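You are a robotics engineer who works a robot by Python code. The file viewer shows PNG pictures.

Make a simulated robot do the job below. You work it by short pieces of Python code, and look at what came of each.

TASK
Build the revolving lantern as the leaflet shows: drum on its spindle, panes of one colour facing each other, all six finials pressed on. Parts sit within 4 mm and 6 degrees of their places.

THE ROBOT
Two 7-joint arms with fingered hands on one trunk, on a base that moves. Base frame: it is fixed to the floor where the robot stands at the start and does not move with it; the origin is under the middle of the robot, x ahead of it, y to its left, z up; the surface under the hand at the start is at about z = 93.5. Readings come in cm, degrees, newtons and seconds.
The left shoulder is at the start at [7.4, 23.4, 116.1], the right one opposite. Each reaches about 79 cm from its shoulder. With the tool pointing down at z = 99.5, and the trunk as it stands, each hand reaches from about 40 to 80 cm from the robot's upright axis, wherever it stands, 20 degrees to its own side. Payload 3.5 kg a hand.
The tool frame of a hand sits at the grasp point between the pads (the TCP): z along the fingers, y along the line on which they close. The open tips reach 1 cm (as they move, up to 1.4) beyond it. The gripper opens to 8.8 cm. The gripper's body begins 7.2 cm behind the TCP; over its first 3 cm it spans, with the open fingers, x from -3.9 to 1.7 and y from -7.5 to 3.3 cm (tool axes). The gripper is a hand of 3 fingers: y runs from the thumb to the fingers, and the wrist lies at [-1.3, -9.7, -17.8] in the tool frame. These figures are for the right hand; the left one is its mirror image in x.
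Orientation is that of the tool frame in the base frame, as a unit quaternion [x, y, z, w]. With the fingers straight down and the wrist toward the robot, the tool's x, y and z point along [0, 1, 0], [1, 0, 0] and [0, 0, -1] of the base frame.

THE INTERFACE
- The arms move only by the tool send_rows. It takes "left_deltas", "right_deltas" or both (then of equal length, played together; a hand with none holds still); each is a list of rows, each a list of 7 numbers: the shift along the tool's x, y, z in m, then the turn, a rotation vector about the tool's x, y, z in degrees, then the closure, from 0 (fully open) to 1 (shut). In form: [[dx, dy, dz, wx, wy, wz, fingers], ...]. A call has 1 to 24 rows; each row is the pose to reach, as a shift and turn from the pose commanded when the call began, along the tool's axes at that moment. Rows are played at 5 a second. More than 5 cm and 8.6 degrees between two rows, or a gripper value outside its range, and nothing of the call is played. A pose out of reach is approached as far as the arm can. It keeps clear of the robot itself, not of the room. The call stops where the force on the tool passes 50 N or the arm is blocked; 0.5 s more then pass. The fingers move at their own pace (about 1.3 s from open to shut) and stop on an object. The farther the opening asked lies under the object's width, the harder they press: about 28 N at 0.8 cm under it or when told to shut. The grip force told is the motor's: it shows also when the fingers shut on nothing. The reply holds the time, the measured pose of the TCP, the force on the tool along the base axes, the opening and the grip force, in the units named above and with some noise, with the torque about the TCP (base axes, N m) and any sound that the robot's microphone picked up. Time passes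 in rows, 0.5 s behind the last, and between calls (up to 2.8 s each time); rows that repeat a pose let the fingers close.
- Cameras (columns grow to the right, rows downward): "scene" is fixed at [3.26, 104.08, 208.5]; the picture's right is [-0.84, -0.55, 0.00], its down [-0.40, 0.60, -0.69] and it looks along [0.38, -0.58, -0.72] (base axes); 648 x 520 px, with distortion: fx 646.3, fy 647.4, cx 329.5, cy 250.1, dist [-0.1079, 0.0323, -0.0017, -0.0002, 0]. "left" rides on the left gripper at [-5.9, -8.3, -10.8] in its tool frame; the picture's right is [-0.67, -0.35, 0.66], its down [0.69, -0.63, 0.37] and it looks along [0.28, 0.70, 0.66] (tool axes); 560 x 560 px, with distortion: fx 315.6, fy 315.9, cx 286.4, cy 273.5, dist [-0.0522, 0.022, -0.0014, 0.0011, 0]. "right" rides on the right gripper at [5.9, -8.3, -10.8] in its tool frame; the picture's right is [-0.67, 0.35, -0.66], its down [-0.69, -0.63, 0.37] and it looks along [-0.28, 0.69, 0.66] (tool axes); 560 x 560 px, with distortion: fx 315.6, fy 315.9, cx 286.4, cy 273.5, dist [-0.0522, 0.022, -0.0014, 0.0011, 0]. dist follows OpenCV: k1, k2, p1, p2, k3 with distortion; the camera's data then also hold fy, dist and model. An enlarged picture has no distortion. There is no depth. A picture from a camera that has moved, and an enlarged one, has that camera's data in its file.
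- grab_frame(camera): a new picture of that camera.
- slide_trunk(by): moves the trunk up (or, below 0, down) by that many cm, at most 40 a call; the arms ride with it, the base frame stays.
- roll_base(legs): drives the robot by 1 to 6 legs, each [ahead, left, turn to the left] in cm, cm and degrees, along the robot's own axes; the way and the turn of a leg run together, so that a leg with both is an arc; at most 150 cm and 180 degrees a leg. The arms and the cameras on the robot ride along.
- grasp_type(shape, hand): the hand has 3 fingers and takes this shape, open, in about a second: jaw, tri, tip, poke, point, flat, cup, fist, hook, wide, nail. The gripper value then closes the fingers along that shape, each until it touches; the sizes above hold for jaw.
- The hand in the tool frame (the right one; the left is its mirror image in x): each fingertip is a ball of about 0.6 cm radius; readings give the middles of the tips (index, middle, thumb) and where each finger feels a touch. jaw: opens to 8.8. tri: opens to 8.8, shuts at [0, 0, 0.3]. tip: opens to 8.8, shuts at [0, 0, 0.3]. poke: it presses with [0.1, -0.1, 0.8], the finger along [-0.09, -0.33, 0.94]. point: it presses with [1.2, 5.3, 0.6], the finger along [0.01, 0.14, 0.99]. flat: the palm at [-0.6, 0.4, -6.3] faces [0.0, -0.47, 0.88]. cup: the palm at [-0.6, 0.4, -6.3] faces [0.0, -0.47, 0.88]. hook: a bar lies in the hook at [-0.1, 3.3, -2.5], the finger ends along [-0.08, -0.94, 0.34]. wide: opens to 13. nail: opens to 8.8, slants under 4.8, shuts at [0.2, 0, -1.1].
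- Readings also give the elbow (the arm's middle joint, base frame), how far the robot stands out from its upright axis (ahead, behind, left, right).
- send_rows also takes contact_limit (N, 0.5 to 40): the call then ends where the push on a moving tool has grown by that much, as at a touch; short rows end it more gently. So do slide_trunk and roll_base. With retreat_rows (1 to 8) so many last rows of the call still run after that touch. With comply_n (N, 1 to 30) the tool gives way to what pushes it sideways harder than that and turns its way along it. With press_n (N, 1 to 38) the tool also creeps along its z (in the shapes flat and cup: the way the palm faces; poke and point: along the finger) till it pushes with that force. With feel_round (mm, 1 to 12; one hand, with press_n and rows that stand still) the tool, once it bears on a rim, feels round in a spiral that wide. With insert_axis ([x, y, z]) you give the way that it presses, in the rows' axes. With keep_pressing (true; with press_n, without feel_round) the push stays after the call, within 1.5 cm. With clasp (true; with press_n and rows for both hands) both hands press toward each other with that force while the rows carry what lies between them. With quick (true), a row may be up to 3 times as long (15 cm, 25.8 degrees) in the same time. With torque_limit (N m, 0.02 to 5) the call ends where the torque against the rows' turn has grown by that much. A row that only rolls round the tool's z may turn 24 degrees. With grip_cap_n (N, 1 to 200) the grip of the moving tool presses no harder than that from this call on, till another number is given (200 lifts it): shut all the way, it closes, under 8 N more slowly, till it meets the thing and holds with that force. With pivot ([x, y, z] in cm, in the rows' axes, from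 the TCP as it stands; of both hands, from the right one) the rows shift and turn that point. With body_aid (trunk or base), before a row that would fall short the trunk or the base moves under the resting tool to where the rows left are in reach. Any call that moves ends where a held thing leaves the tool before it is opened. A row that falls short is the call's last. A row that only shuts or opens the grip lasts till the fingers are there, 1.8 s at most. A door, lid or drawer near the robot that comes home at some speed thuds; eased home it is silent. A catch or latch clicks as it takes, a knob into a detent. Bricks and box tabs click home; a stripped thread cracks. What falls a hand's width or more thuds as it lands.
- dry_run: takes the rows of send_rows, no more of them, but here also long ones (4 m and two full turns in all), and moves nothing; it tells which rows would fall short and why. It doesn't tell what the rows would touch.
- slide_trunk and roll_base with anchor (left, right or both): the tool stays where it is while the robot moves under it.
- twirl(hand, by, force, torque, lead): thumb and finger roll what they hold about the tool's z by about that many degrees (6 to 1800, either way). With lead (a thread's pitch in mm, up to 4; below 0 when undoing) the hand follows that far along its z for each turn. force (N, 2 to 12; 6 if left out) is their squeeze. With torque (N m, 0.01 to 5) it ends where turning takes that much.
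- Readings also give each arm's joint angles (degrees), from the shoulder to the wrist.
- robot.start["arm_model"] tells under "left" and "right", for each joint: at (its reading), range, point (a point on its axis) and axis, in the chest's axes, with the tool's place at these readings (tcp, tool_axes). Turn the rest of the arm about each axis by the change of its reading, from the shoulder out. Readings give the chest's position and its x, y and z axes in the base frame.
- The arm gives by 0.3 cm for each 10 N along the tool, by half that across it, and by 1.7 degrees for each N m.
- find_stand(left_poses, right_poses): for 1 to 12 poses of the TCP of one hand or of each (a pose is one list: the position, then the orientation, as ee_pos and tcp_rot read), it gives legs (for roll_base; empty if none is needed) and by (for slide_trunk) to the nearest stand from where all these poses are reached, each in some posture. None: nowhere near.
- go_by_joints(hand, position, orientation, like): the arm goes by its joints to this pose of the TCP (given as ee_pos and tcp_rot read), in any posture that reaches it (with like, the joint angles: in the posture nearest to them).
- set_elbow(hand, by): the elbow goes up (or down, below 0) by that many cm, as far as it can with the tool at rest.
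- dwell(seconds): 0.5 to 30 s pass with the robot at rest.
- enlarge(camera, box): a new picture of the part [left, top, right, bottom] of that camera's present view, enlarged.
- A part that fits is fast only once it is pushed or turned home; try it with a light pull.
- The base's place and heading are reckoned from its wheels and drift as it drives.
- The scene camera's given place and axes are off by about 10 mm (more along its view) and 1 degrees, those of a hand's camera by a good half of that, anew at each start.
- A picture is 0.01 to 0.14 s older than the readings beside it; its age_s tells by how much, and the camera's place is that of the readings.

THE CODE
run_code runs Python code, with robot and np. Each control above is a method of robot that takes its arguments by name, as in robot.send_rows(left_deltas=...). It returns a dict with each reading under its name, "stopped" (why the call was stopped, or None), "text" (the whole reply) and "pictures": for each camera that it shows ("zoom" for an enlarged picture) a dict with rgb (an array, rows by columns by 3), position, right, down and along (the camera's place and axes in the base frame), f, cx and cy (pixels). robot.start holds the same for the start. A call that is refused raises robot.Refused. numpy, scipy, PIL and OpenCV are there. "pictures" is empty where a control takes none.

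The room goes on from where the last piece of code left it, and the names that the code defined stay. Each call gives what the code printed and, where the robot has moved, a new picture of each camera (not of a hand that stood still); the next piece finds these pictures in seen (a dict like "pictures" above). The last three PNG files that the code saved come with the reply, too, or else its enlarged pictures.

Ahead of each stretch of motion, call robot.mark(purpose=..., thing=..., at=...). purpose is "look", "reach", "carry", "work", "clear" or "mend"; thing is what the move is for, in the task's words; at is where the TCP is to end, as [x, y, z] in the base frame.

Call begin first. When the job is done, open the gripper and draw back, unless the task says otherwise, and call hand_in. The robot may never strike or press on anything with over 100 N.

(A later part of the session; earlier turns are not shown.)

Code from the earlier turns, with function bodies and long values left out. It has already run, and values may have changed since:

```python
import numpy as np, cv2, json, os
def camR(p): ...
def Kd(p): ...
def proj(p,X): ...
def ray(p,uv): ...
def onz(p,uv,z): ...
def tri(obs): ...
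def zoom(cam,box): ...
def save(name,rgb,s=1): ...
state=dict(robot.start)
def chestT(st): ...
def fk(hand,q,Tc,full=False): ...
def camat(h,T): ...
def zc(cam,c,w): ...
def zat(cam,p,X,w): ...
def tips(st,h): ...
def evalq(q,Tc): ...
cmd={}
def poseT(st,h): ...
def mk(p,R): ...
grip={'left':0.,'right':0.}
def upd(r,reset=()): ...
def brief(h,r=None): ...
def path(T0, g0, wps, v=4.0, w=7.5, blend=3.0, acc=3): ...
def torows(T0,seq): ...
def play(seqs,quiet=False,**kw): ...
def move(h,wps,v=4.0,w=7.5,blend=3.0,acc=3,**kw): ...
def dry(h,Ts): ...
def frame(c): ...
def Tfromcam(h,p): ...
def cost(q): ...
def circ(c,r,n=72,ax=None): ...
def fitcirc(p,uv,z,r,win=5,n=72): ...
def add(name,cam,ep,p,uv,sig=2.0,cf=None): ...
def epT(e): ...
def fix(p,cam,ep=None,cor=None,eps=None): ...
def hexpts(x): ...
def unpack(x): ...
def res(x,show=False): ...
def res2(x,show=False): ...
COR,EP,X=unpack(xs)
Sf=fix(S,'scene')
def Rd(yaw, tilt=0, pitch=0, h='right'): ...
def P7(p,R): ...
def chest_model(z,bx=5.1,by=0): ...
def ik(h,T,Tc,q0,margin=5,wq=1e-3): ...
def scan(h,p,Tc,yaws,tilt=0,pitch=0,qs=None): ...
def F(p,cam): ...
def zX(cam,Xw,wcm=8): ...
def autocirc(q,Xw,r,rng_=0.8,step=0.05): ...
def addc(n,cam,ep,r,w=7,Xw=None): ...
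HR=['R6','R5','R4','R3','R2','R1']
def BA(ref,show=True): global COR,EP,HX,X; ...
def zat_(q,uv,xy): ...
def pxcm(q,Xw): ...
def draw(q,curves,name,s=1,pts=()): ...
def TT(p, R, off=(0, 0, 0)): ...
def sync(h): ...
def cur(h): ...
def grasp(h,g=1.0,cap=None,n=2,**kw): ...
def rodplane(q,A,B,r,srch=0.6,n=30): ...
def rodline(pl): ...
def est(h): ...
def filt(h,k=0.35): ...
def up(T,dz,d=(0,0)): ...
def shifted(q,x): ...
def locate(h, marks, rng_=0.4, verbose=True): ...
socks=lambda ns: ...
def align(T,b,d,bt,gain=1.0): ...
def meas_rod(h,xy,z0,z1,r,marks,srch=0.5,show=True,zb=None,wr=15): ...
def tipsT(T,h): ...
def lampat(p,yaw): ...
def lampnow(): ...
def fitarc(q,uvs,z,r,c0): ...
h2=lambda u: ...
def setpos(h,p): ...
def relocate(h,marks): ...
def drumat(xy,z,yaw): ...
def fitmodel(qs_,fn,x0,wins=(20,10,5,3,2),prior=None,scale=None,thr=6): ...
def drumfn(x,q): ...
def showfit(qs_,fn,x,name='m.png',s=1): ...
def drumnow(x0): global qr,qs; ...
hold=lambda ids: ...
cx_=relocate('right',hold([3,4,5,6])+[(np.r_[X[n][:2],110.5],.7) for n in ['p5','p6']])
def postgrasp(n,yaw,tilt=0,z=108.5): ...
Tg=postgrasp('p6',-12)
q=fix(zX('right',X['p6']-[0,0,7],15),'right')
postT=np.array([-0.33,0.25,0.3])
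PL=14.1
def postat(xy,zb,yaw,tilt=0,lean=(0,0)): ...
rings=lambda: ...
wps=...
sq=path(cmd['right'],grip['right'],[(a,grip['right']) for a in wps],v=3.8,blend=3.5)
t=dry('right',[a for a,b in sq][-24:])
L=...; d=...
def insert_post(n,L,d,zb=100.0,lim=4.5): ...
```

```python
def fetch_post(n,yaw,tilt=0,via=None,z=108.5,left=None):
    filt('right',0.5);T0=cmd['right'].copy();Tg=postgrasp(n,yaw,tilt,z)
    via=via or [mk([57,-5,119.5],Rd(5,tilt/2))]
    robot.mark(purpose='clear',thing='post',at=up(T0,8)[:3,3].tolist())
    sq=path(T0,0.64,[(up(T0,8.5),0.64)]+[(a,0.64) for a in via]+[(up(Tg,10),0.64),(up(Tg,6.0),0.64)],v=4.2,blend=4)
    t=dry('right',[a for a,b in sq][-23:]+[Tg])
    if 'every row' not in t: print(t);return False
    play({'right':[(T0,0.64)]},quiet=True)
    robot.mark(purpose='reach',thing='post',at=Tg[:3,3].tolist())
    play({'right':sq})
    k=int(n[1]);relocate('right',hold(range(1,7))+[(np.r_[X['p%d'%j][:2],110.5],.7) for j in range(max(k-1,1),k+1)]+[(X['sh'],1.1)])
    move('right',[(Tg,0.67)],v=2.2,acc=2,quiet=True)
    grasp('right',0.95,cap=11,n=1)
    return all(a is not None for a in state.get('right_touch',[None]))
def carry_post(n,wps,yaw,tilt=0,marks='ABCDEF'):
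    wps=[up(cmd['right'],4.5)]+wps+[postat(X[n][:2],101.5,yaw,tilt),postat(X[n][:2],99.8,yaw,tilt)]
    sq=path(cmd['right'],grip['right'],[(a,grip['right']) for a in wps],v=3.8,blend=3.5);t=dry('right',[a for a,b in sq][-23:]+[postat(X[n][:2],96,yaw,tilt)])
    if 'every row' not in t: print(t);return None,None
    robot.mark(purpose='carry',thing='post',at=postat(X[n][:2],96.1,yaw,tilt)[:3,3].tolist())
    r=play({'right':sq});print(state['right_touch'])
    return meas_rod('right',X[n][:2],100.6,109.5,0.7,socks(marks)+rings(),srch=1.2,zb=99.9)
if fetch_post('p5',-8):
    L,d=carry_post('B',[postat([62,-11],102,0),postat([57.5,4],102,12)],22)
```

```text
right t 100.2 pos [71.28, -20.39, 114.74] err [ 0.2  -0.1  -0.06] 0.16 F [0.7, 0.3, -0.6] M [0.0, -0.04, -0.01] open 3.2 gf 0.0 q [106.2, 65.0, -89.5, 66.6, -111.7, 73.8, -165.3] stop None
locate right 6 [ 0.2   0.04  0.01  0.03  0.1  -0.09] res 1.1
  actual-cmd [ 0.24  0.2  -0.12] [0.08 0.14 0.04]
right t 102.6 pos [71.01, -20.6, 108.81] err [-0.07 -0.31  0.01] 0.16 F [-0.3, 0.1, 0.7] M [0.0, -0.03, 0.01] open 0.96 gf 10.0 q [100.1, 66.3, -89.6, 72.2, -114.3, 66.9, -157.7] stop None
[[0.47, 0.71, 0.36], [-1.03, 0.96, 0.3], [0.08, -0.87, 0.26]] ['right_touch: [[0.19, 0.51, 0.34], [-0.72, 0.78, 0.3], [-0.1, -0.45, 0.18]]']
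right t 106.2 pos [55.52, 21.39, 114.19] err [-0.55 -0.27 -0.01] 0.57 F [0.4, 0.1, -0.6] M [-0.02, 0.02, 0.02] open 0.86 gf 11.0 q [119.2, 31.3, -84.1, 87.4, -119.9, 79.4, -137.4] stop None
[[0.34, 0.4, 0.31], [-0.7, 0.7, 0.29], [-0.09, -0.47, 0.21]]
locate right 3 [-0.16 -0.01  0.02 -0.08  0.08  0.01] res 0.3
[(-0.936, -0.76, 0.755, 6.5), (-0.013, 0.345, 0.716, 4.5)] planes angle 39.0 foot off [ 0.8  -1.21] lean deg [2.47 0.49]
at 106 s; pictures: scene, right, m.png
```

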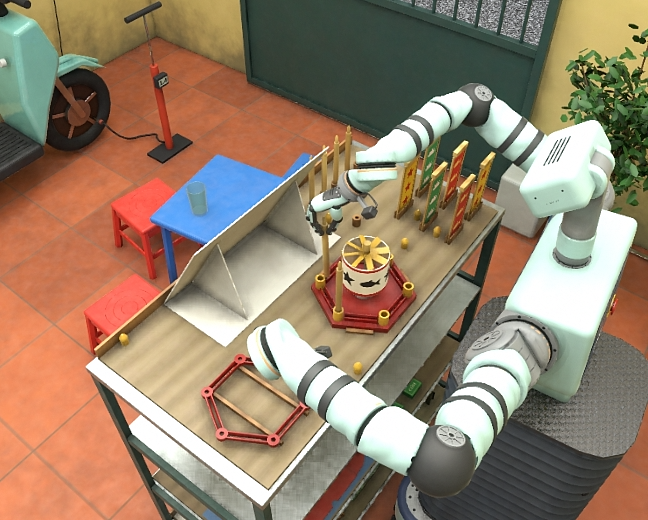

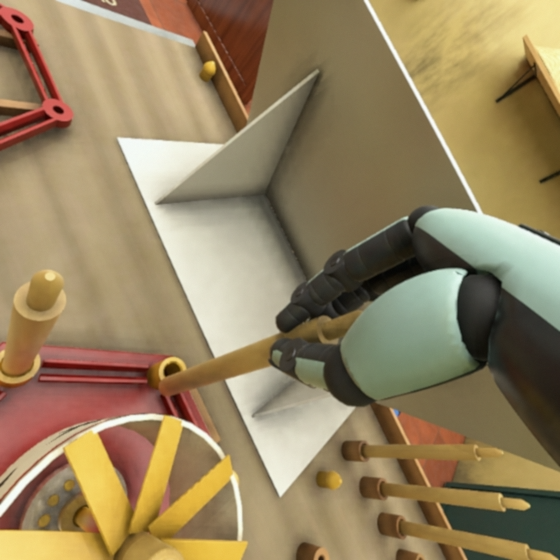

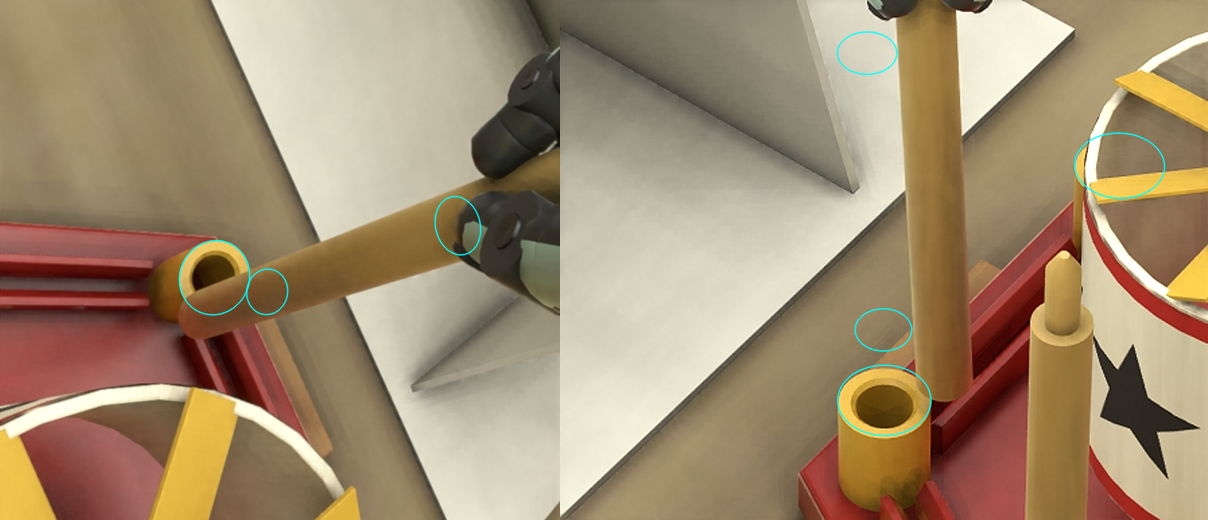

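```python
print(cur('right')[:3,3],cmd['right'][:3,3],state['chest position'],state['chest axes'])
L,d=meas_rod('right',X['B'][:2],100.6,109.5,0.7,socks('BCA')+rings(),srch=2.0,zb=99.9);print('axis in tool',cmd['right'][:3,:3].T@d*57.3)
```

```text
[ 55.45  21.46 114.11] [ 56.07  21.66 114.2 ] [5.6, 12.2, 118.32] [[0.9944, 0.0, -0.106], [-0.0002, 1.0, -0.0014], [0.106, 0.0014, 0.9944]]
locate right 3 [-0.16 -0.01  0.02 -0.09  0.08  0.01] res 0.4
[(-0.938, -0.759, 0.755, 6.5), (-1.432, -1.069, 0.7, 6.3)] planes angle 40.0 foot off [-1.35 -0.61] lean deg [2.48 0.5 ]
axis in tool [ -0.47   2.49 -57.24]
at 106 s; pictures: m.png
```

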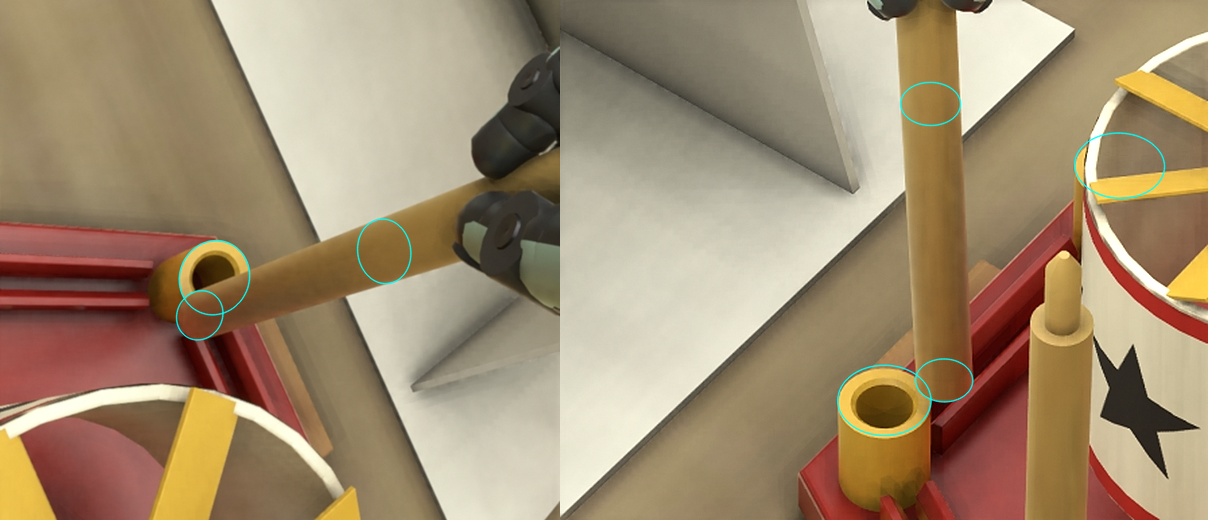

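```python
def fine_post(n,L,d,zb=99.9,marks='ABCDEF'):
    if np.linalg.norm(L(zb)[:2]-X[n][:2])>0.7 or np.linalg.norm(d[:2])*57.3>2.2:
        T1=align(cmd['right'],L(zb),d,[*X[n][:2],99.65]);move('right',[T1],v=0.5,w=1.5,acc=2,quiet=True)
        L,d=meas_rod('right',X[n][:2],100.4,109.2,0.7,socks(marks)+rings(),srch=0.6,zb=99.65);zb=99.65
        if np.linalg.norm(L(zb)[:2]-X[n][:2])>0.5: return None
    return insert_post(n,L,d,zb)
r=fine_post('B',L,d,marks='BCA')
```

```text
locate right 3 [-0.26 -0.05  0.08 -0.03  0.05 -0.02] res 0.8
[(0.153, 0.125, 0.679, 6.2), (0.27, 0.241, 0.693, 6.7)] planes angle 42.0 foot off [0.27 0.09] lean deg [-0.12 -0.15]
right t 109.2 pos [56.23, 21.9, 113.09] err [0. 0. 0.] 0.0 F [-0.2, 0.1, 0.9] M [0.0, -0.01, 0.02] open 0.77 gf 7.4 q [118.5, 30.5, -85.2, 88.1, -123.4, 77.1, -133.9] stop stopped in row 8 (right hand): the force on the tool changed by as much as was asked; the commanded pose now lies on the row's line, as far along as the tool got
went down 0.84 [[0.07, 0.32, 0.22], [-0.8, 0.65, 0.34], [-0.23, -0.64, 0.23]] []
at 109 s; pictures: scene, right, m.png, s.png
```

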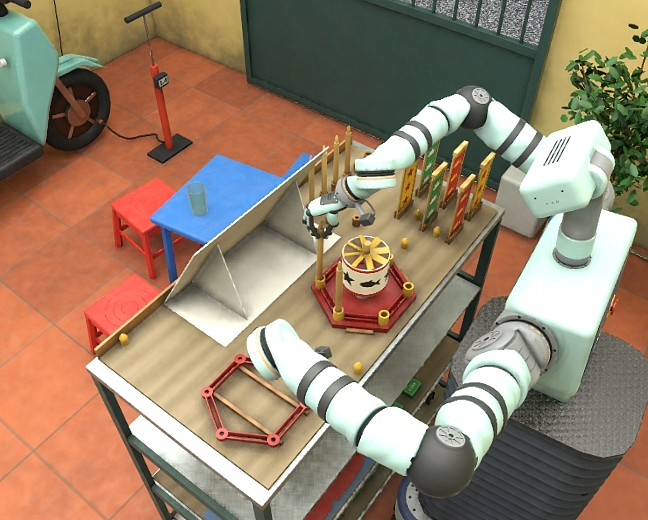

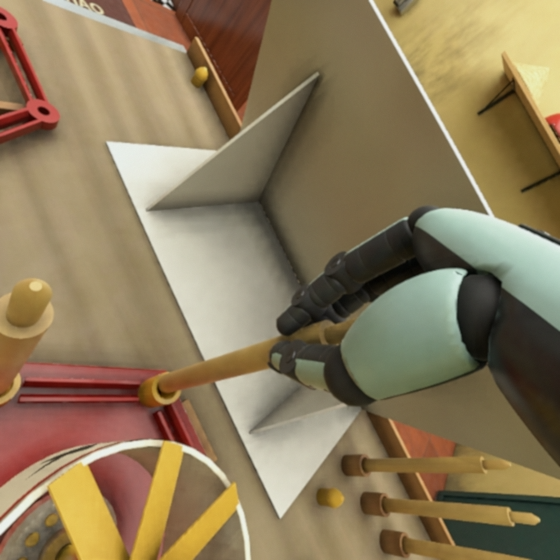

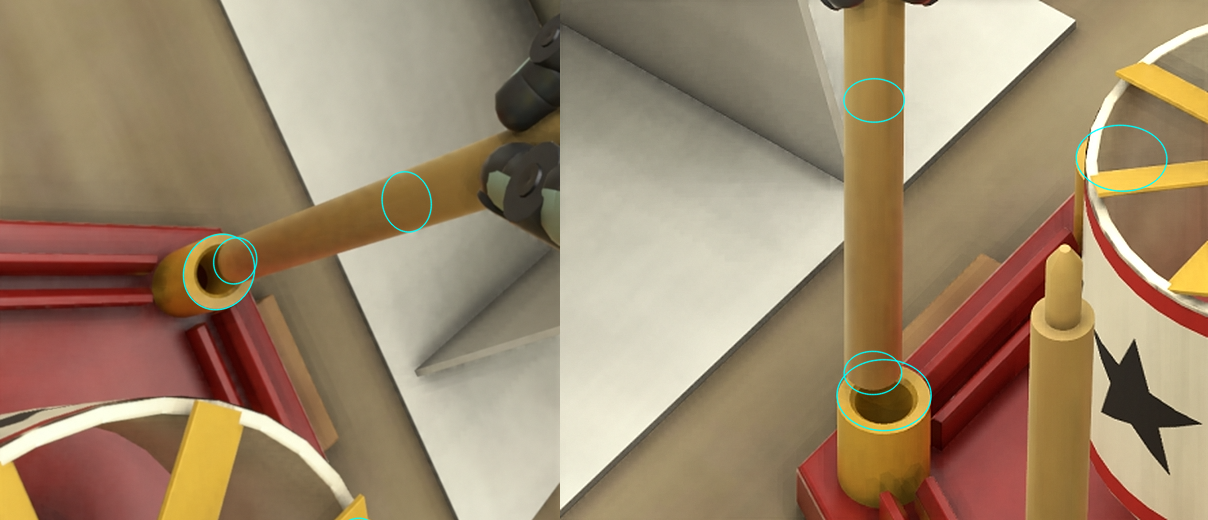

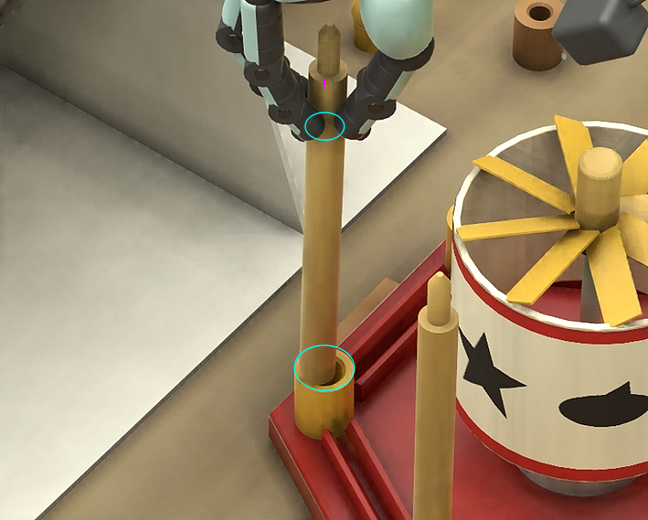

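```python
print(state['right_fingertips'])
L,d=meas_rod('right',X['B'][:2],100.0,108.5,0.7,socks('BCA')+rings(),srch=0.6,zb=98.9)
```

```text
[[0.49, 0.54, 0.17], [-0.93, 1.04, 0.22], [0.0, -0.99, 0.2]]
locate right 2 [-0.3   0.02  0.01  0.03  0.08  0.06] res 0.1
[(0.319, 0.043, 0.694, 6.2), (0.249, 0.021, 0.696, 6.8)] planes angle 41.0 foot off [0.13 0.33] lean deg [-0.76 -1.71]
at 109 s; pictures: m.png
```

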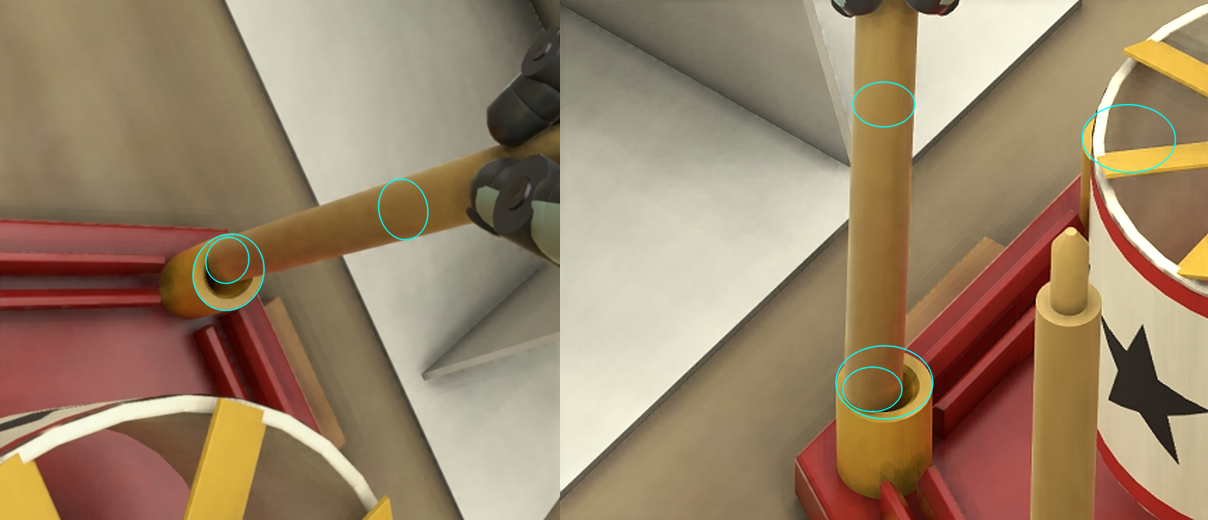

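```python
g=grip['right'];T1=align(cmd['right'],L(98.9),d,[*X['B'][:2],99.1])
robot.mark(purpose='mend',thing='post',at=up(T1,-3)[:3,3].tolist())
seq=[(up(cmd['right'],0.15),g),(T1,g),(T1,g)]+[(up(T1,-z),g) for z in np.r_[0.2,0.45,0.75,np.arange(1.1,3.9,0.45)]]
r=play({'right':seq},contact_limit=4.5);print('went down',round(T1[2,3]-est('right')[2],2),state['right_touch'])
def postpic(n):
    q=fix(zX('scene',[*X[n][:2],106],24),'scene');draw(q,[circ(X[n],1.15),circ([*X[n][:2],112.05],.7)],'s.png',1,[[*X[n][:2],114.2]])
postpic('B')
```

```text
right t 111.0 pos [56.34, 21.95, 113.14] err [0. 0. 0.] 0.0 F [-0.1, -0.1, -0.7] M [0.02, 0.04, 0.0] open 0.5 gf 6.2 q [119.2, 29.1, -85.8, 85.3, -121.3, 78.4, -137.1] stop stopped in row 7 (right hand): the force on the tool changed by as much as was asked; the commanded pose now lies on the row's line, as far along as the tool got
went down 0.21 [[0.2, 0.25, 0.26], [-0.78, 0.69, 0.27], [-0.17, -0.52, 0.13]]
at 111 s; pictures: scene, s.png
```

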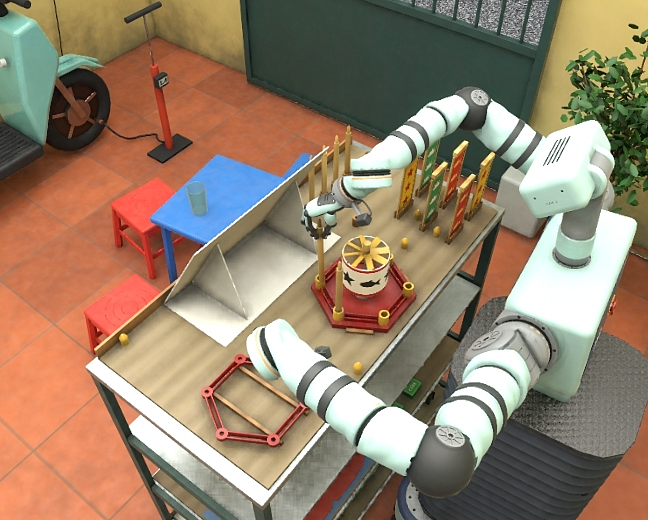

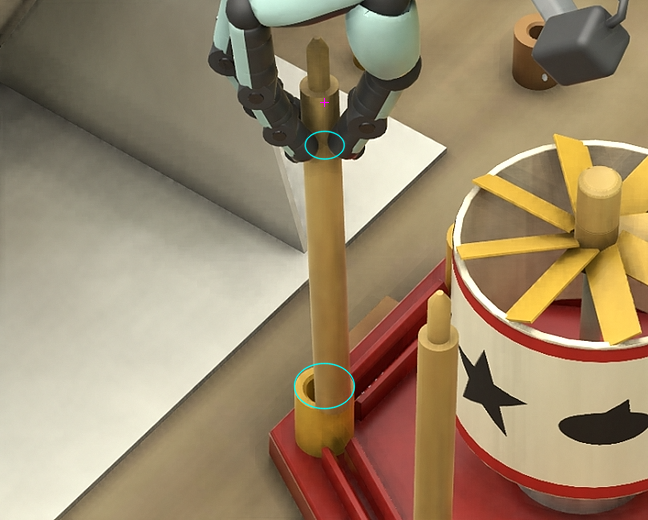

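```python
print(state['right_fingertips'])
L,d=meas_rod('right',X['B'][:2],100.0,108.5,0.7,socks('BCA')+rings(),srch=0.8,zb=98.9);print(cmd['right'],cmd['right'][:3,:3].T@d*57.3)
```

```text
[[0.54, 0.53, 0.27], [-0.89, 0.95, 0.34], [0.0, -0.99, 0.2]]
locate right 3 [-0.11 -0.03  0.07 -0.15  0.06  0.08] res 0.4
[(0.25, 0.106, 0.72, 5.9), (-0.266, -0.017, 0.697, 6.3)] planes angle 36.0 foot off [-0.73  0.54] lean deg [ 3.6 -2.3]
[[ -0.37   0.93   0.03  56.34]
 [  0.93   0.38  -0.03  21.95]
 [ -0.04   0.01  -1.   113.14]
 [  0.     0.     0.     1.  ]] [ -5.69   3.28 -56.92]
at 111 s; pictures: m.png
```

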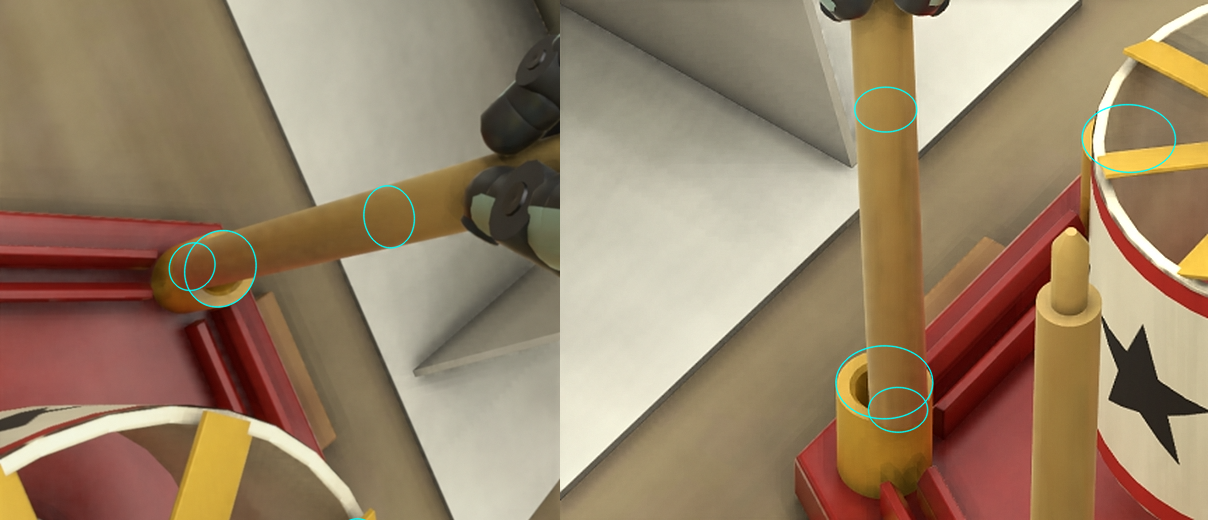

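```python
T1=align(cmd['right'],L(98.95),d,[*X['B'][:2],99.4])
r=move('right',[up(cmd['right'],0.3),T1],v=0.4,w=1.5,acc=2,blend=0.1);print(state['right_fingertips'],state['right_touch'])
L,d=meas_rod('right',X['B'][:2],100.2,109,0.7,socks('BCA')+rings(),srch=0.9,zb=99.4);print(cmd['right'][:3,:3].T@d*57.3)
```

```text
right t 112.5 pos [56.07, 22.12, 113.52] err [-0.11  0.14 -0.07] 0.18 F [0.2, 1.0, -0.1] M [0.0, -0.02, -0.02] open 0.76 gf 8.2 q [121.7, 28.5, -87.6, 87.3, -124.4, 79.5, -135.0] stop None
[[0.46, 0.55, 0.24], [-0.89, 0.95, 0.34], [0.02, -0.92, 0.18]] [[0.11, 0.3, 0.22], [-0.82, 0.67, 0.34], [-0.17, -0.51, 0.25]]
locate right 2 [-0.19  0.03  0.06  0.09  0.05  0.02] res 0.2
[(-0.071, -0.07, 0.715, 6.7), (-0.411, -0.248, 0.696, 6.7)] planes angle 37.0 foot off [-0.6   0.13] lean deg [ 1.65 -0.57]
[ -6.83   4.59 -56.71]
at 112 s; pictures: scene, right, m.png
```

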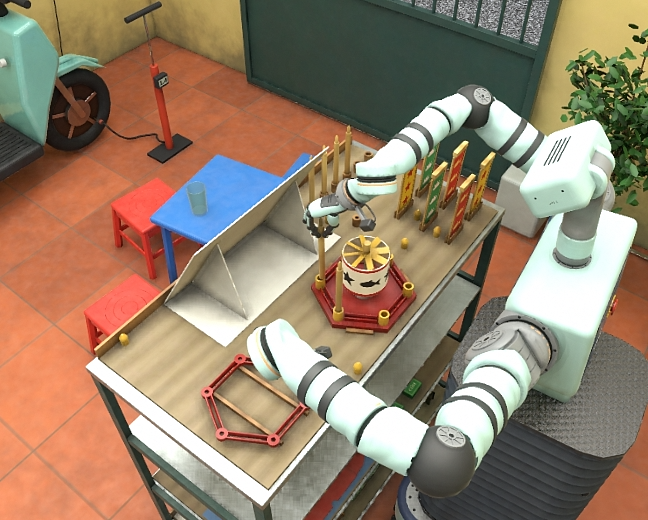

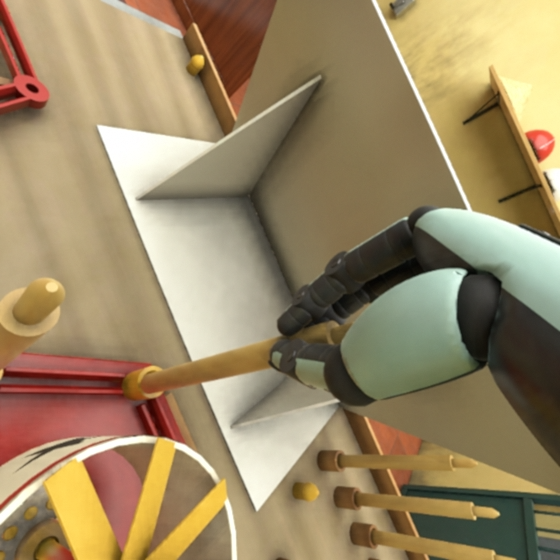

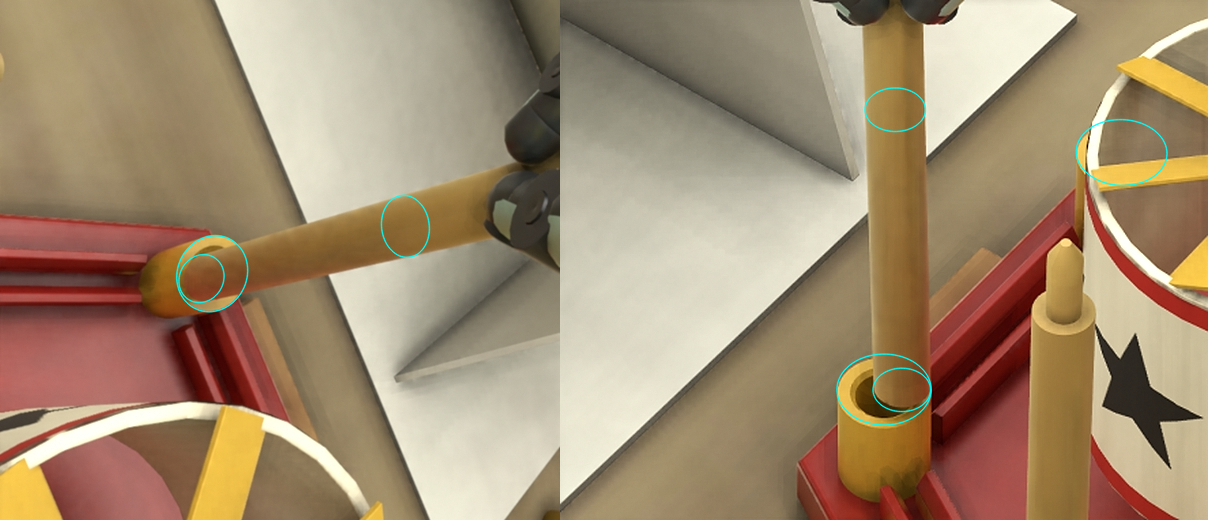

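```python
off=X['B'][:2]-L(99.4)[:2]
r=move('right',[up(cmd['right'],-0.15,off)],v=0.35,acc=1);print(state['right_fingertips'],state['right_touch'])
L,d=meas_rod('right',X['B'][:2],100.1,109,0.7,socks('BCA')+rings(),srch=0.9,zb=99.25);print(cmd['right'][:3,:3].T@d*57.3)
```

```text
right t 113.4 pos [56.69, 22.07, 113.44] err [-0.09  0.23 -0.  ] 0.18 F [0.1, 0.3, -0.3] M [0.03, 0.0, 0.0] open 0.65 gf 8.2 q [121.2, 28.4, -87.7, 86.1, -124.2, 78.9, -135.8] stop None
[[0.53, 0.37, 0.19], [-0.89, 0.95, 0.34], [0.02, -0.92, 0.18]] [[0.14, 0.21, 0.27], [-0.77, 0.69, 0.26], [-0.24, -0.5, 0.3]]
locate right 1 [-0.2  -0.11 -0.03 -0.05  0.09 -0.03] res 0.2
[(0.078, 0.088, 0.673, 6.4), (0.161, 0.26, 0.694, 6.8)] planes angle 37.0 foot off [0.17 0.02] lean deg [ 0.94 -0.27]
[ -6.28   4.05 -56.81]
at 113 s; pictures: scene, right, m.png
```

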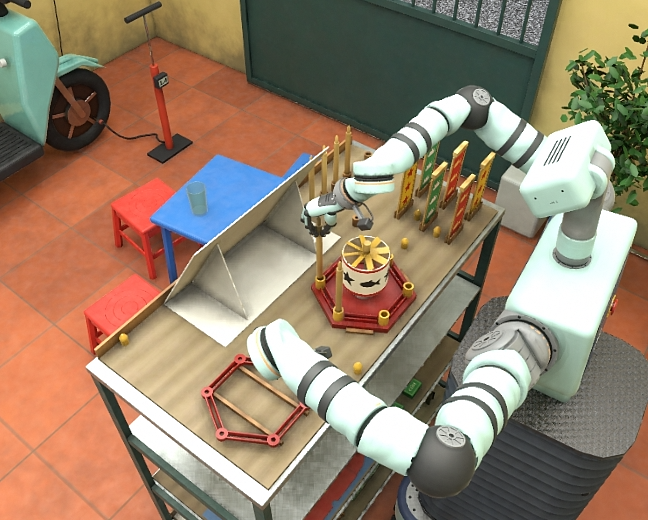

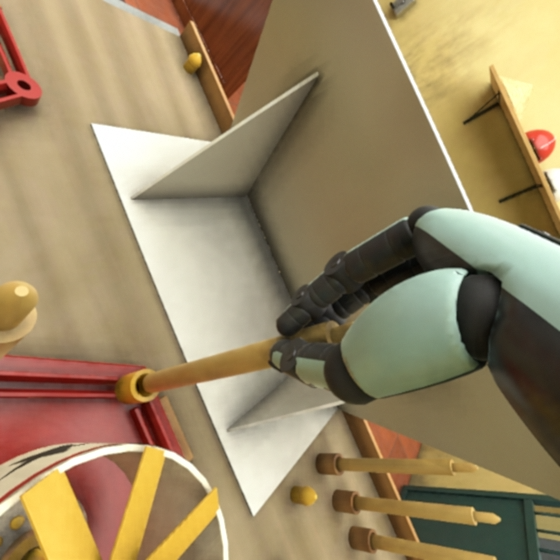

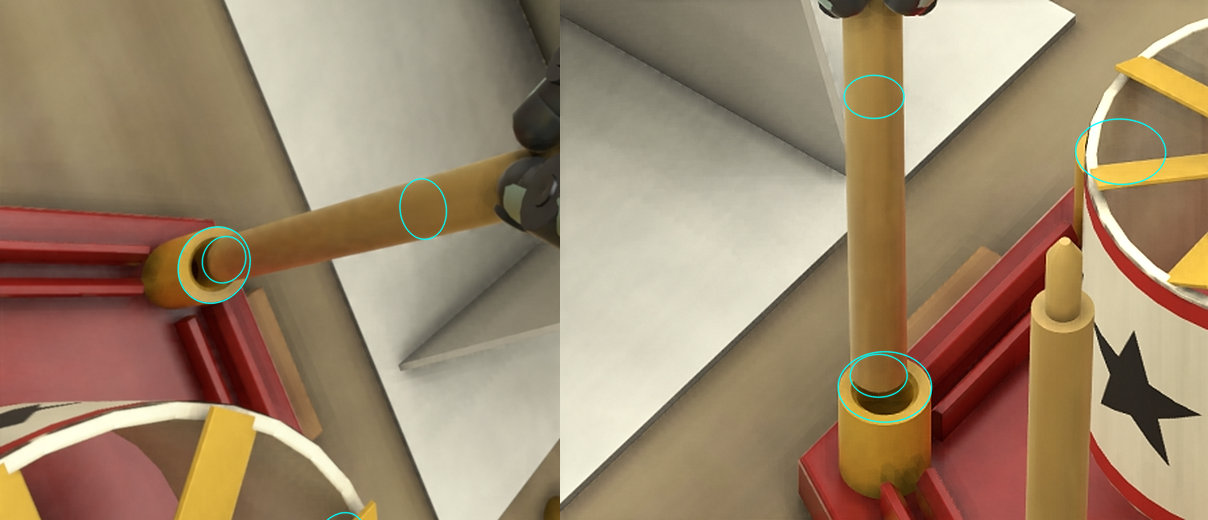

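```python
def insert2(n,L,d,zb,lim=4.0):
    g=grip['right'];T0=cmd['right'];off=X[n][:2]-L(zb)[:2];top=-(L(zb+PL)-L(zb))[:2];h0=zb-98.92
    robot.mark(purpose='work',thing='post',at=up(T0,96.1-zb,off+top)[:3,3].tolist())
    zs=np.r_[0,np.arange(0.2,h0+0.6,0.25),np.arange(h0+0.75,h0+3.6,0.4)]
    seq=[(up(T0,-z,off+top*np.clip((z-h0-0.3)/0.9,0,1)),g) for z in zs]
    r=play({'right':seq},contact_limit=lim);print('foot z',round(zb-(T0[2,3]-est('right')[2]),2),state['right_touch']);postpic(n);return r
r=insert2('B',L,d,99.25)
```

```text
right t 115.0 pos [56.62, 21.89, 113.0] err [0. 0. 0.] 0.0 F [0.3, 0.2, 2.2] M [0.01, 0.0, 0.0] open 0.59 gf 8.0 q [120.9, 28.5, -88.1, 86.9, -124.7, 78.6, -134.9] stop stopped in row 6 (right hand): the force on the tool changed by as much as was asked; the commanded pose now lies on the row's line, as far along as the tool got
foot z 98.79 [[0.08, 0.18, 0.3], [-0.82, 0.71, 0.28], [-0.25, -0.47, 0.15]]
at 115 s; pictures: scene, right, s.png
```

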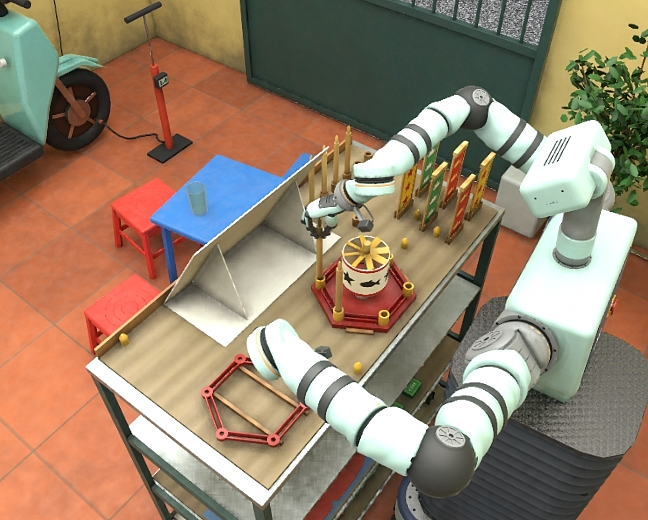

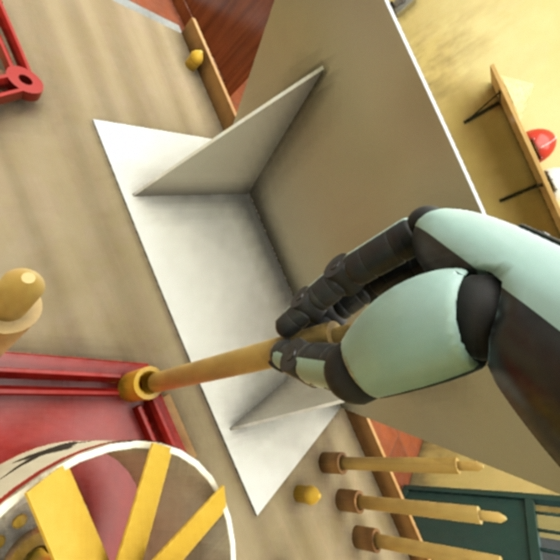

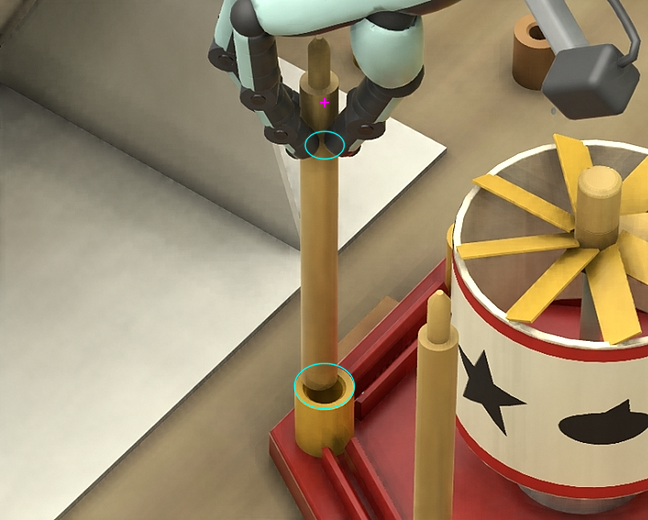

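```python
print(state['right_fingertips'])
L,d=meas_rod('right',X['B'][:2],100.0,108.5,0.7,socks('BCA')+rings(),srch=0.9,zb=98.92,wr=12);print(cmd['right'][:3,:3].T@d*57.3,L(113)[:2]-X['B'][:2])
```

```text
[[0.52, 0.43, 0.33], [-0.96, 1.05, 0.25], [0.02, -0.92, 0.18]]
locate right 1 [-0.22 -0.01 -0.05 -0.    0.09 -0.01] res 0.1
[(-0.096, -0.079, 0.667, 6.0), (0.199, 0.199, 0.694, 6.9)] planes angle 38.0 foot off [ 0.39 -0.24] lean deg [-0.1   0.16]
[ -5.51   3.4  -56.93] [ 0.37 -0.2 ]
at 115 s; pictures: m.png
```

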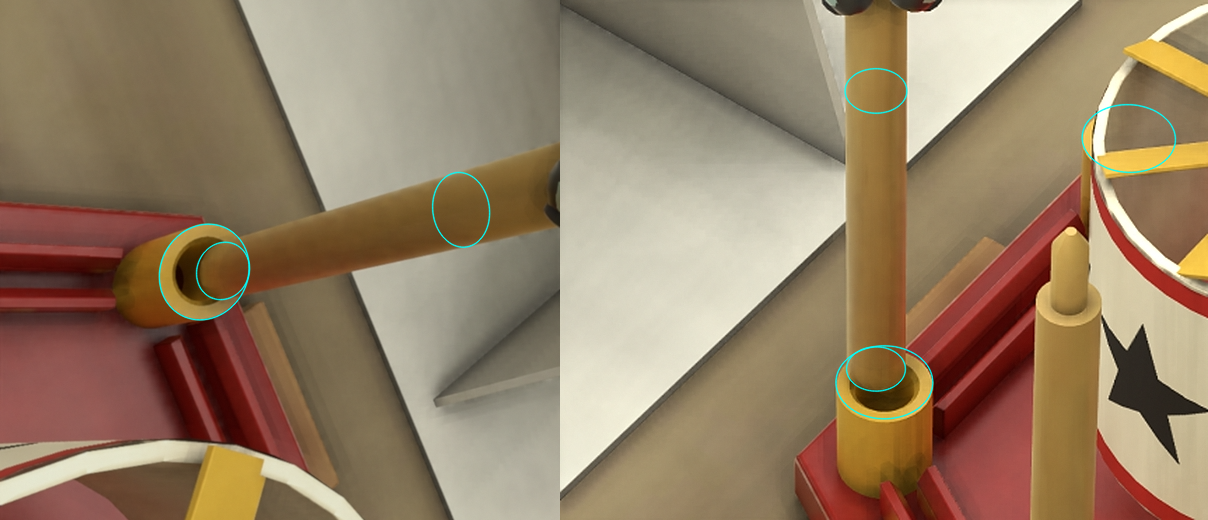

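```python
g=grip['right'];off=X['B'][:2]-L(106)[:2];T0=cmd['right']
r=play({'right':[(up(T0,0.2),g),(up(T0,0.28,off*0.4),g),(up(T0,0.28,off*0.8),g),(up(T0,0.28,off),g),(up(T0,0.28,off),g),(up(T0,0.28,off),g)]})
L,d=meas_rod('right',X['B'][:2],100.0,108.5,0.7,socks('BCA')+rings(),srch=0.9,zb=99.1,wr=12);print(L(113)[:2]-X['B'][:2])
if np.linalg.norm(L(99.1)[:2]-X['B'][:2])<0.22: r=insert2('B',L,d,99.1)
```

```text
right t 116.6 pos [56.15, 22.19, 113.25] err [-0.09  0.08 -0.03] 0.0 F [-0.7, 1.1, 0.6] M [-0.03, 0.01, 0.03] open 0.55 gf 3.0 q [121.4, 28.2, -87.9, 86.9, -124.4, 79.0, -134.8] stop None
locate right 2 [-0.14 -0.01  0.05  0.01  0.05  0.07] res 0.1
[(-0.077, 0.01, 0.694, 6.4), (-0.057, -0.017, 0.699, 6.5)] planes angle 38.0 foot off [-0.02 -0.09] lean deg [-0.1   0.66]
[-0.04  0.07]
right t 118.5 pos [56.2, 22.12, 111.97] err [0. 0. 0.] 0.0 F [0.0, -0.2, -0.1] M [0.01, 0.0, 0.02] open 0.2 gf 0.1 q [120.4, 28.1, -88.7, 88.1, -125.7, 78.2, -132.9] stop stopped in row 8 (right hand): the held thing left the tool; the commanded pose is now the measured one
foot z 97.77 [[-0.05, 0.36, 0.19], [-0.83, 0.65, 0.28], [-0.25, -0.62, 0.32]]
at 119 s; pictures: scene, right, m.png, s.png
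```

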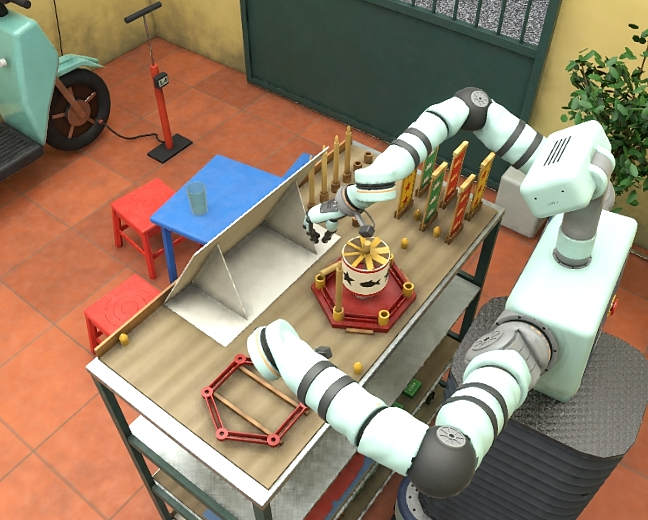

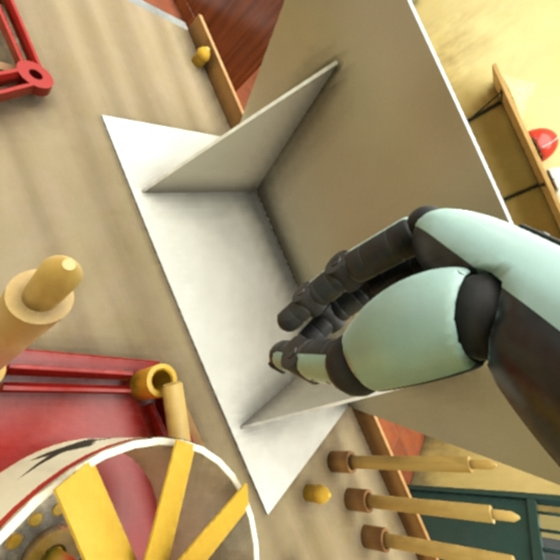

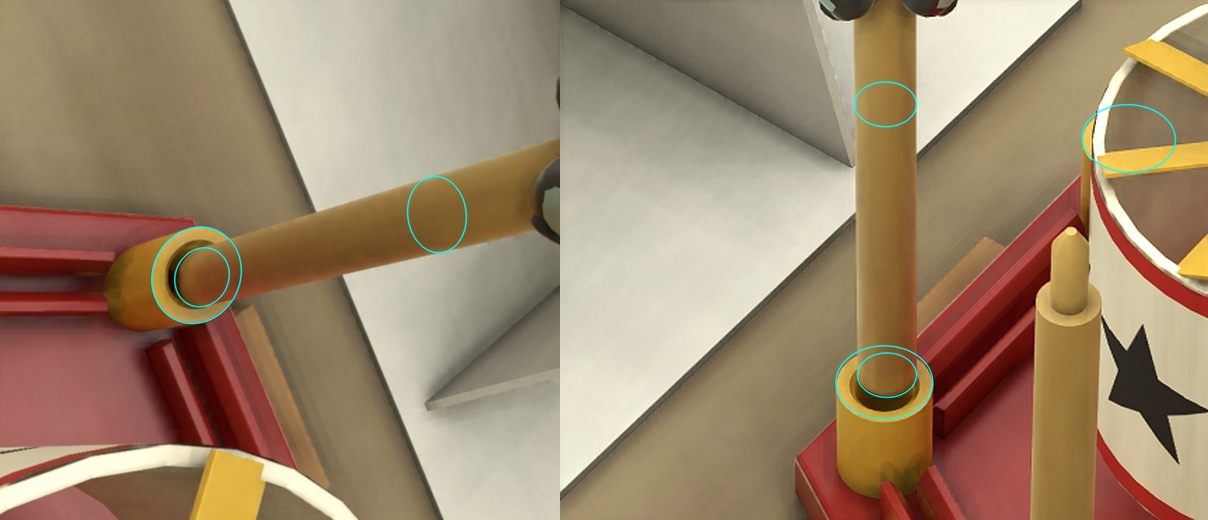

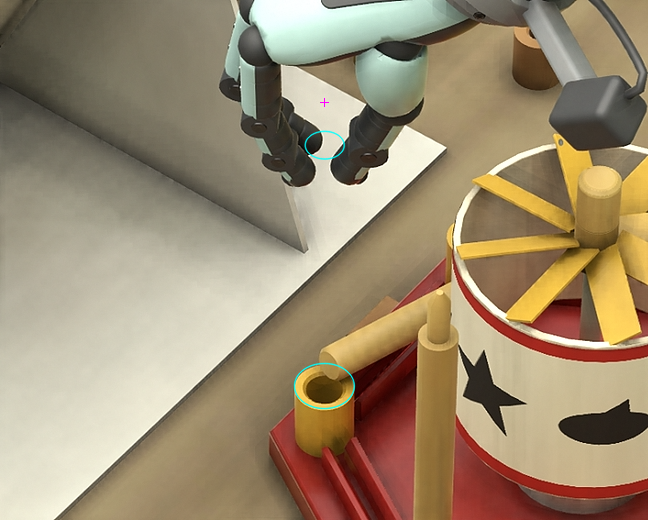

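```python
print(r['text'])
r=upd(robot.dwell(seconds=1.5));print([l for l in r['text'].split('\n') if 'sound' in l or 'heard' in l])
a=zX('scene',[53,12,99],36);b=zc('right',(170,440),240)
save('a.png',a['rgb'],1.5);save('b.png',b['rgb'])
```

```text
time: 118.5
left_ee_pos: [46.93, 53.29, 111.81]
left_tcp_rot: [0.887, 0.462, -0.002, 0.001]
left_force: [-1.4, 0.1, 0.7]
left_ft_torque: [0.0, 0.0, 0.01]
left_opening: 4.03
left_grip_force: 0.1
left_shape: jaw
left_fingertips: [[-0.49, 2.58, 0.28], [0.97, 2.61, 0.27], [0.07, -2.68, 0.18]]
left_joint angles: [46.7, 117.0, -39.5, 108.1, 147.5, -60.7, -12.3]
left_elbow: [11.17, 63.41, 130.93]
right_ee_pos: [56.2, 22.12, 111.97]
right_tcp_rot: [0.559, 0.827, -0.003, 0.058]
right_force: [0.0, -0.2, -0.1]
right_ft_torque: [0.01, 0.0, 0.02]
right_opening: 0.2
right_grip_force: 0.1
right_shape: jaw
right_fingertips: [[0.5, 0.81, 0.4], [-0.92, 0.8, 0.33], [-0.06, -0.93, 0.32]]
right_joint angles: [120.4, 28.1, -88.7, 88.1, -125.7, 78.2, -132.9]
right_elbow: [38.53, -9.4, 133.24]
right joints allow a turn about the tool's z of: [50.0, -30.0]
trunk travel left (down, up): [-25.8, 19.7]
robot x, y, heading: [4.75, 11.99, -0.0]
stands out: [55.4, 25.1, 58.5, 29.8]
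chest position: [5.55, 12.25, 118.32]
chest axes: [[0.9944, 0.0, -0.1056], [-0.0002, 1.0, -0.0019], [0.1056, 0.0019, 0.9944]]
stopped in row 8 (right hand): the held thing left the tool; the commanded pose is now the measured one
[]
at 120 s; pictures: scene, right, a.png, b.png
```

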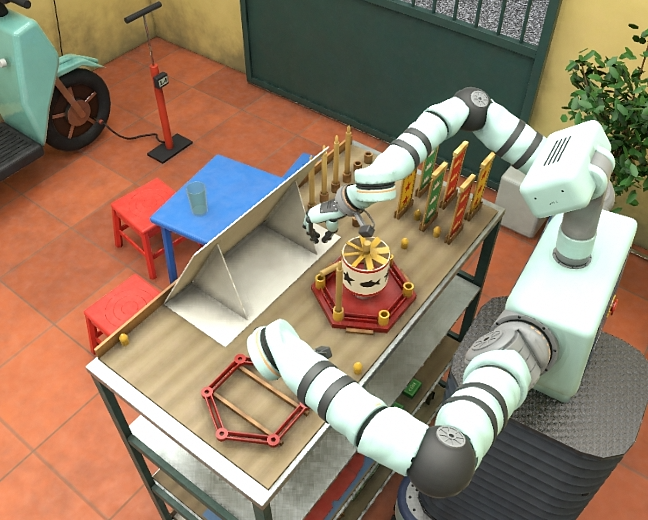

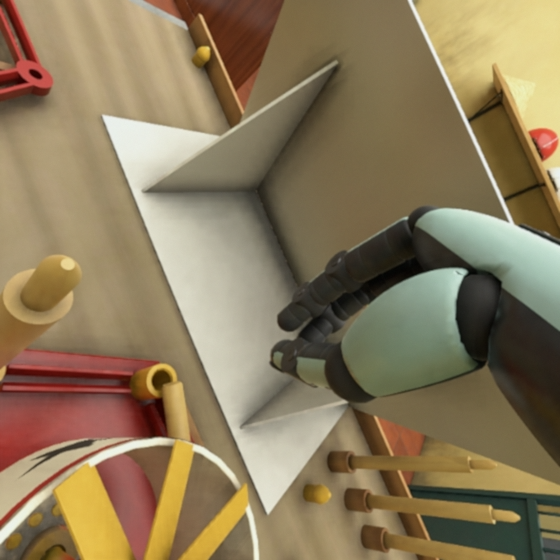

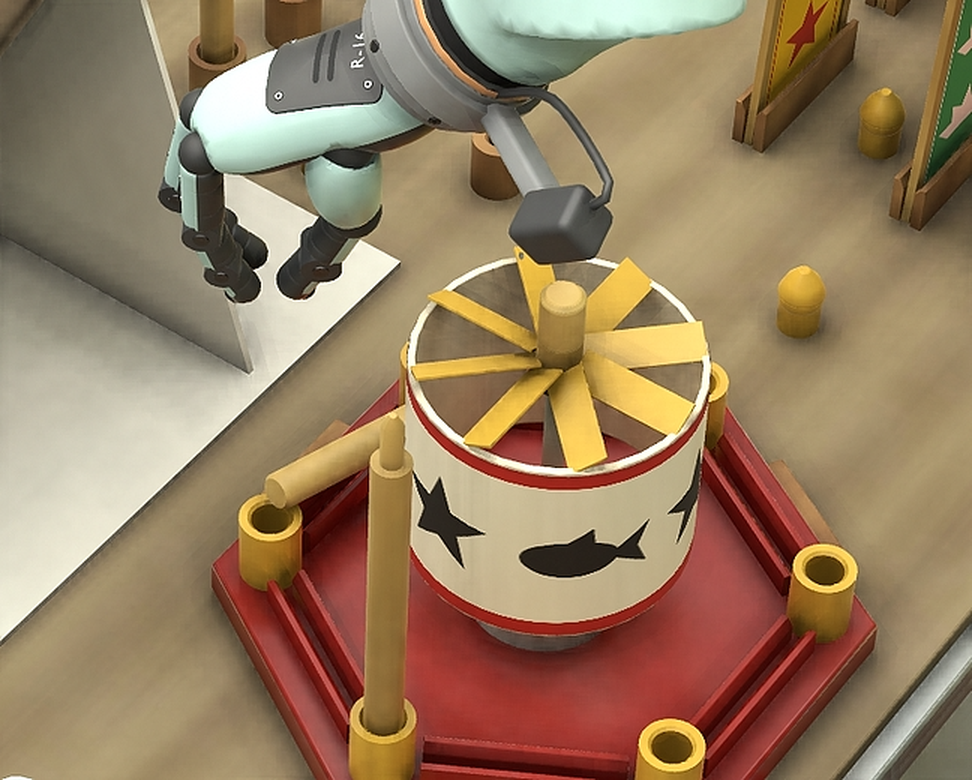

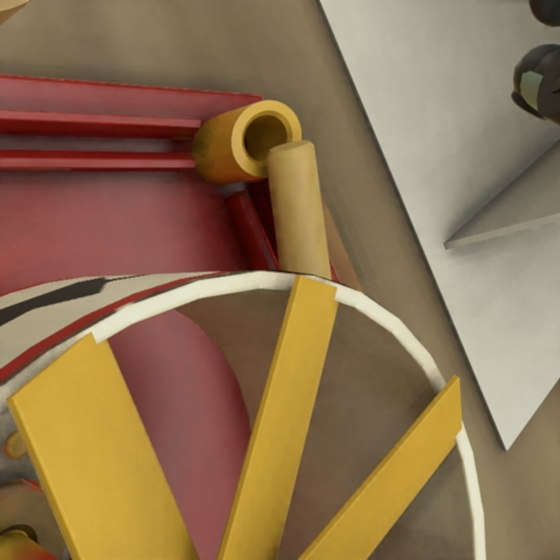

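```python
cx_=locate('right',socks('B')+rings());qb=shifted(fix(b,'right'),cx_);qa=fix(a,'scene')
foot,e=tri([(qa,np.array([275,492])/1.5),(qb,(291,151))]);print(foot,e)
A0=foot+np.array([-.2,-.95,-.15])*0.8;B0=foot+np.array([-.2,-.95,-.15])*4.5
pl=[rodplane(q,A0,B0,0.7,0.8) for q in (qb,qa)];print([p[2] for p in pl])
dd=np.cross(pl[0][0],pl[1][0]);dd/=np.linalg.norm(dd);dd*=-np.sign(dd[1]);print(dd,foot+18.1*dd,foot+10*dd)
```

```text
locate right 2 [-0.13  0.01 -0.01 -0.03  0.08  0.16] res 0.2
[56.66 20.76 99.35] [array([-0.1, -0.1]), array([-0.3,  0.2])]
[(np.float64(-0.077), np.float64(-0.284), np.float64(0.716), np.float64(5.9)), (np.float64(-0.068), np.float64(-0.276), np.float64(0.698), np.float64(8.4))]
[-0.25 -0.95 -0.18] [52.17  3.55 96.01] [54.18 11.25 97.5 ]
at 120 s; pictures: 494_zoom.png, 496_zoom.png
```

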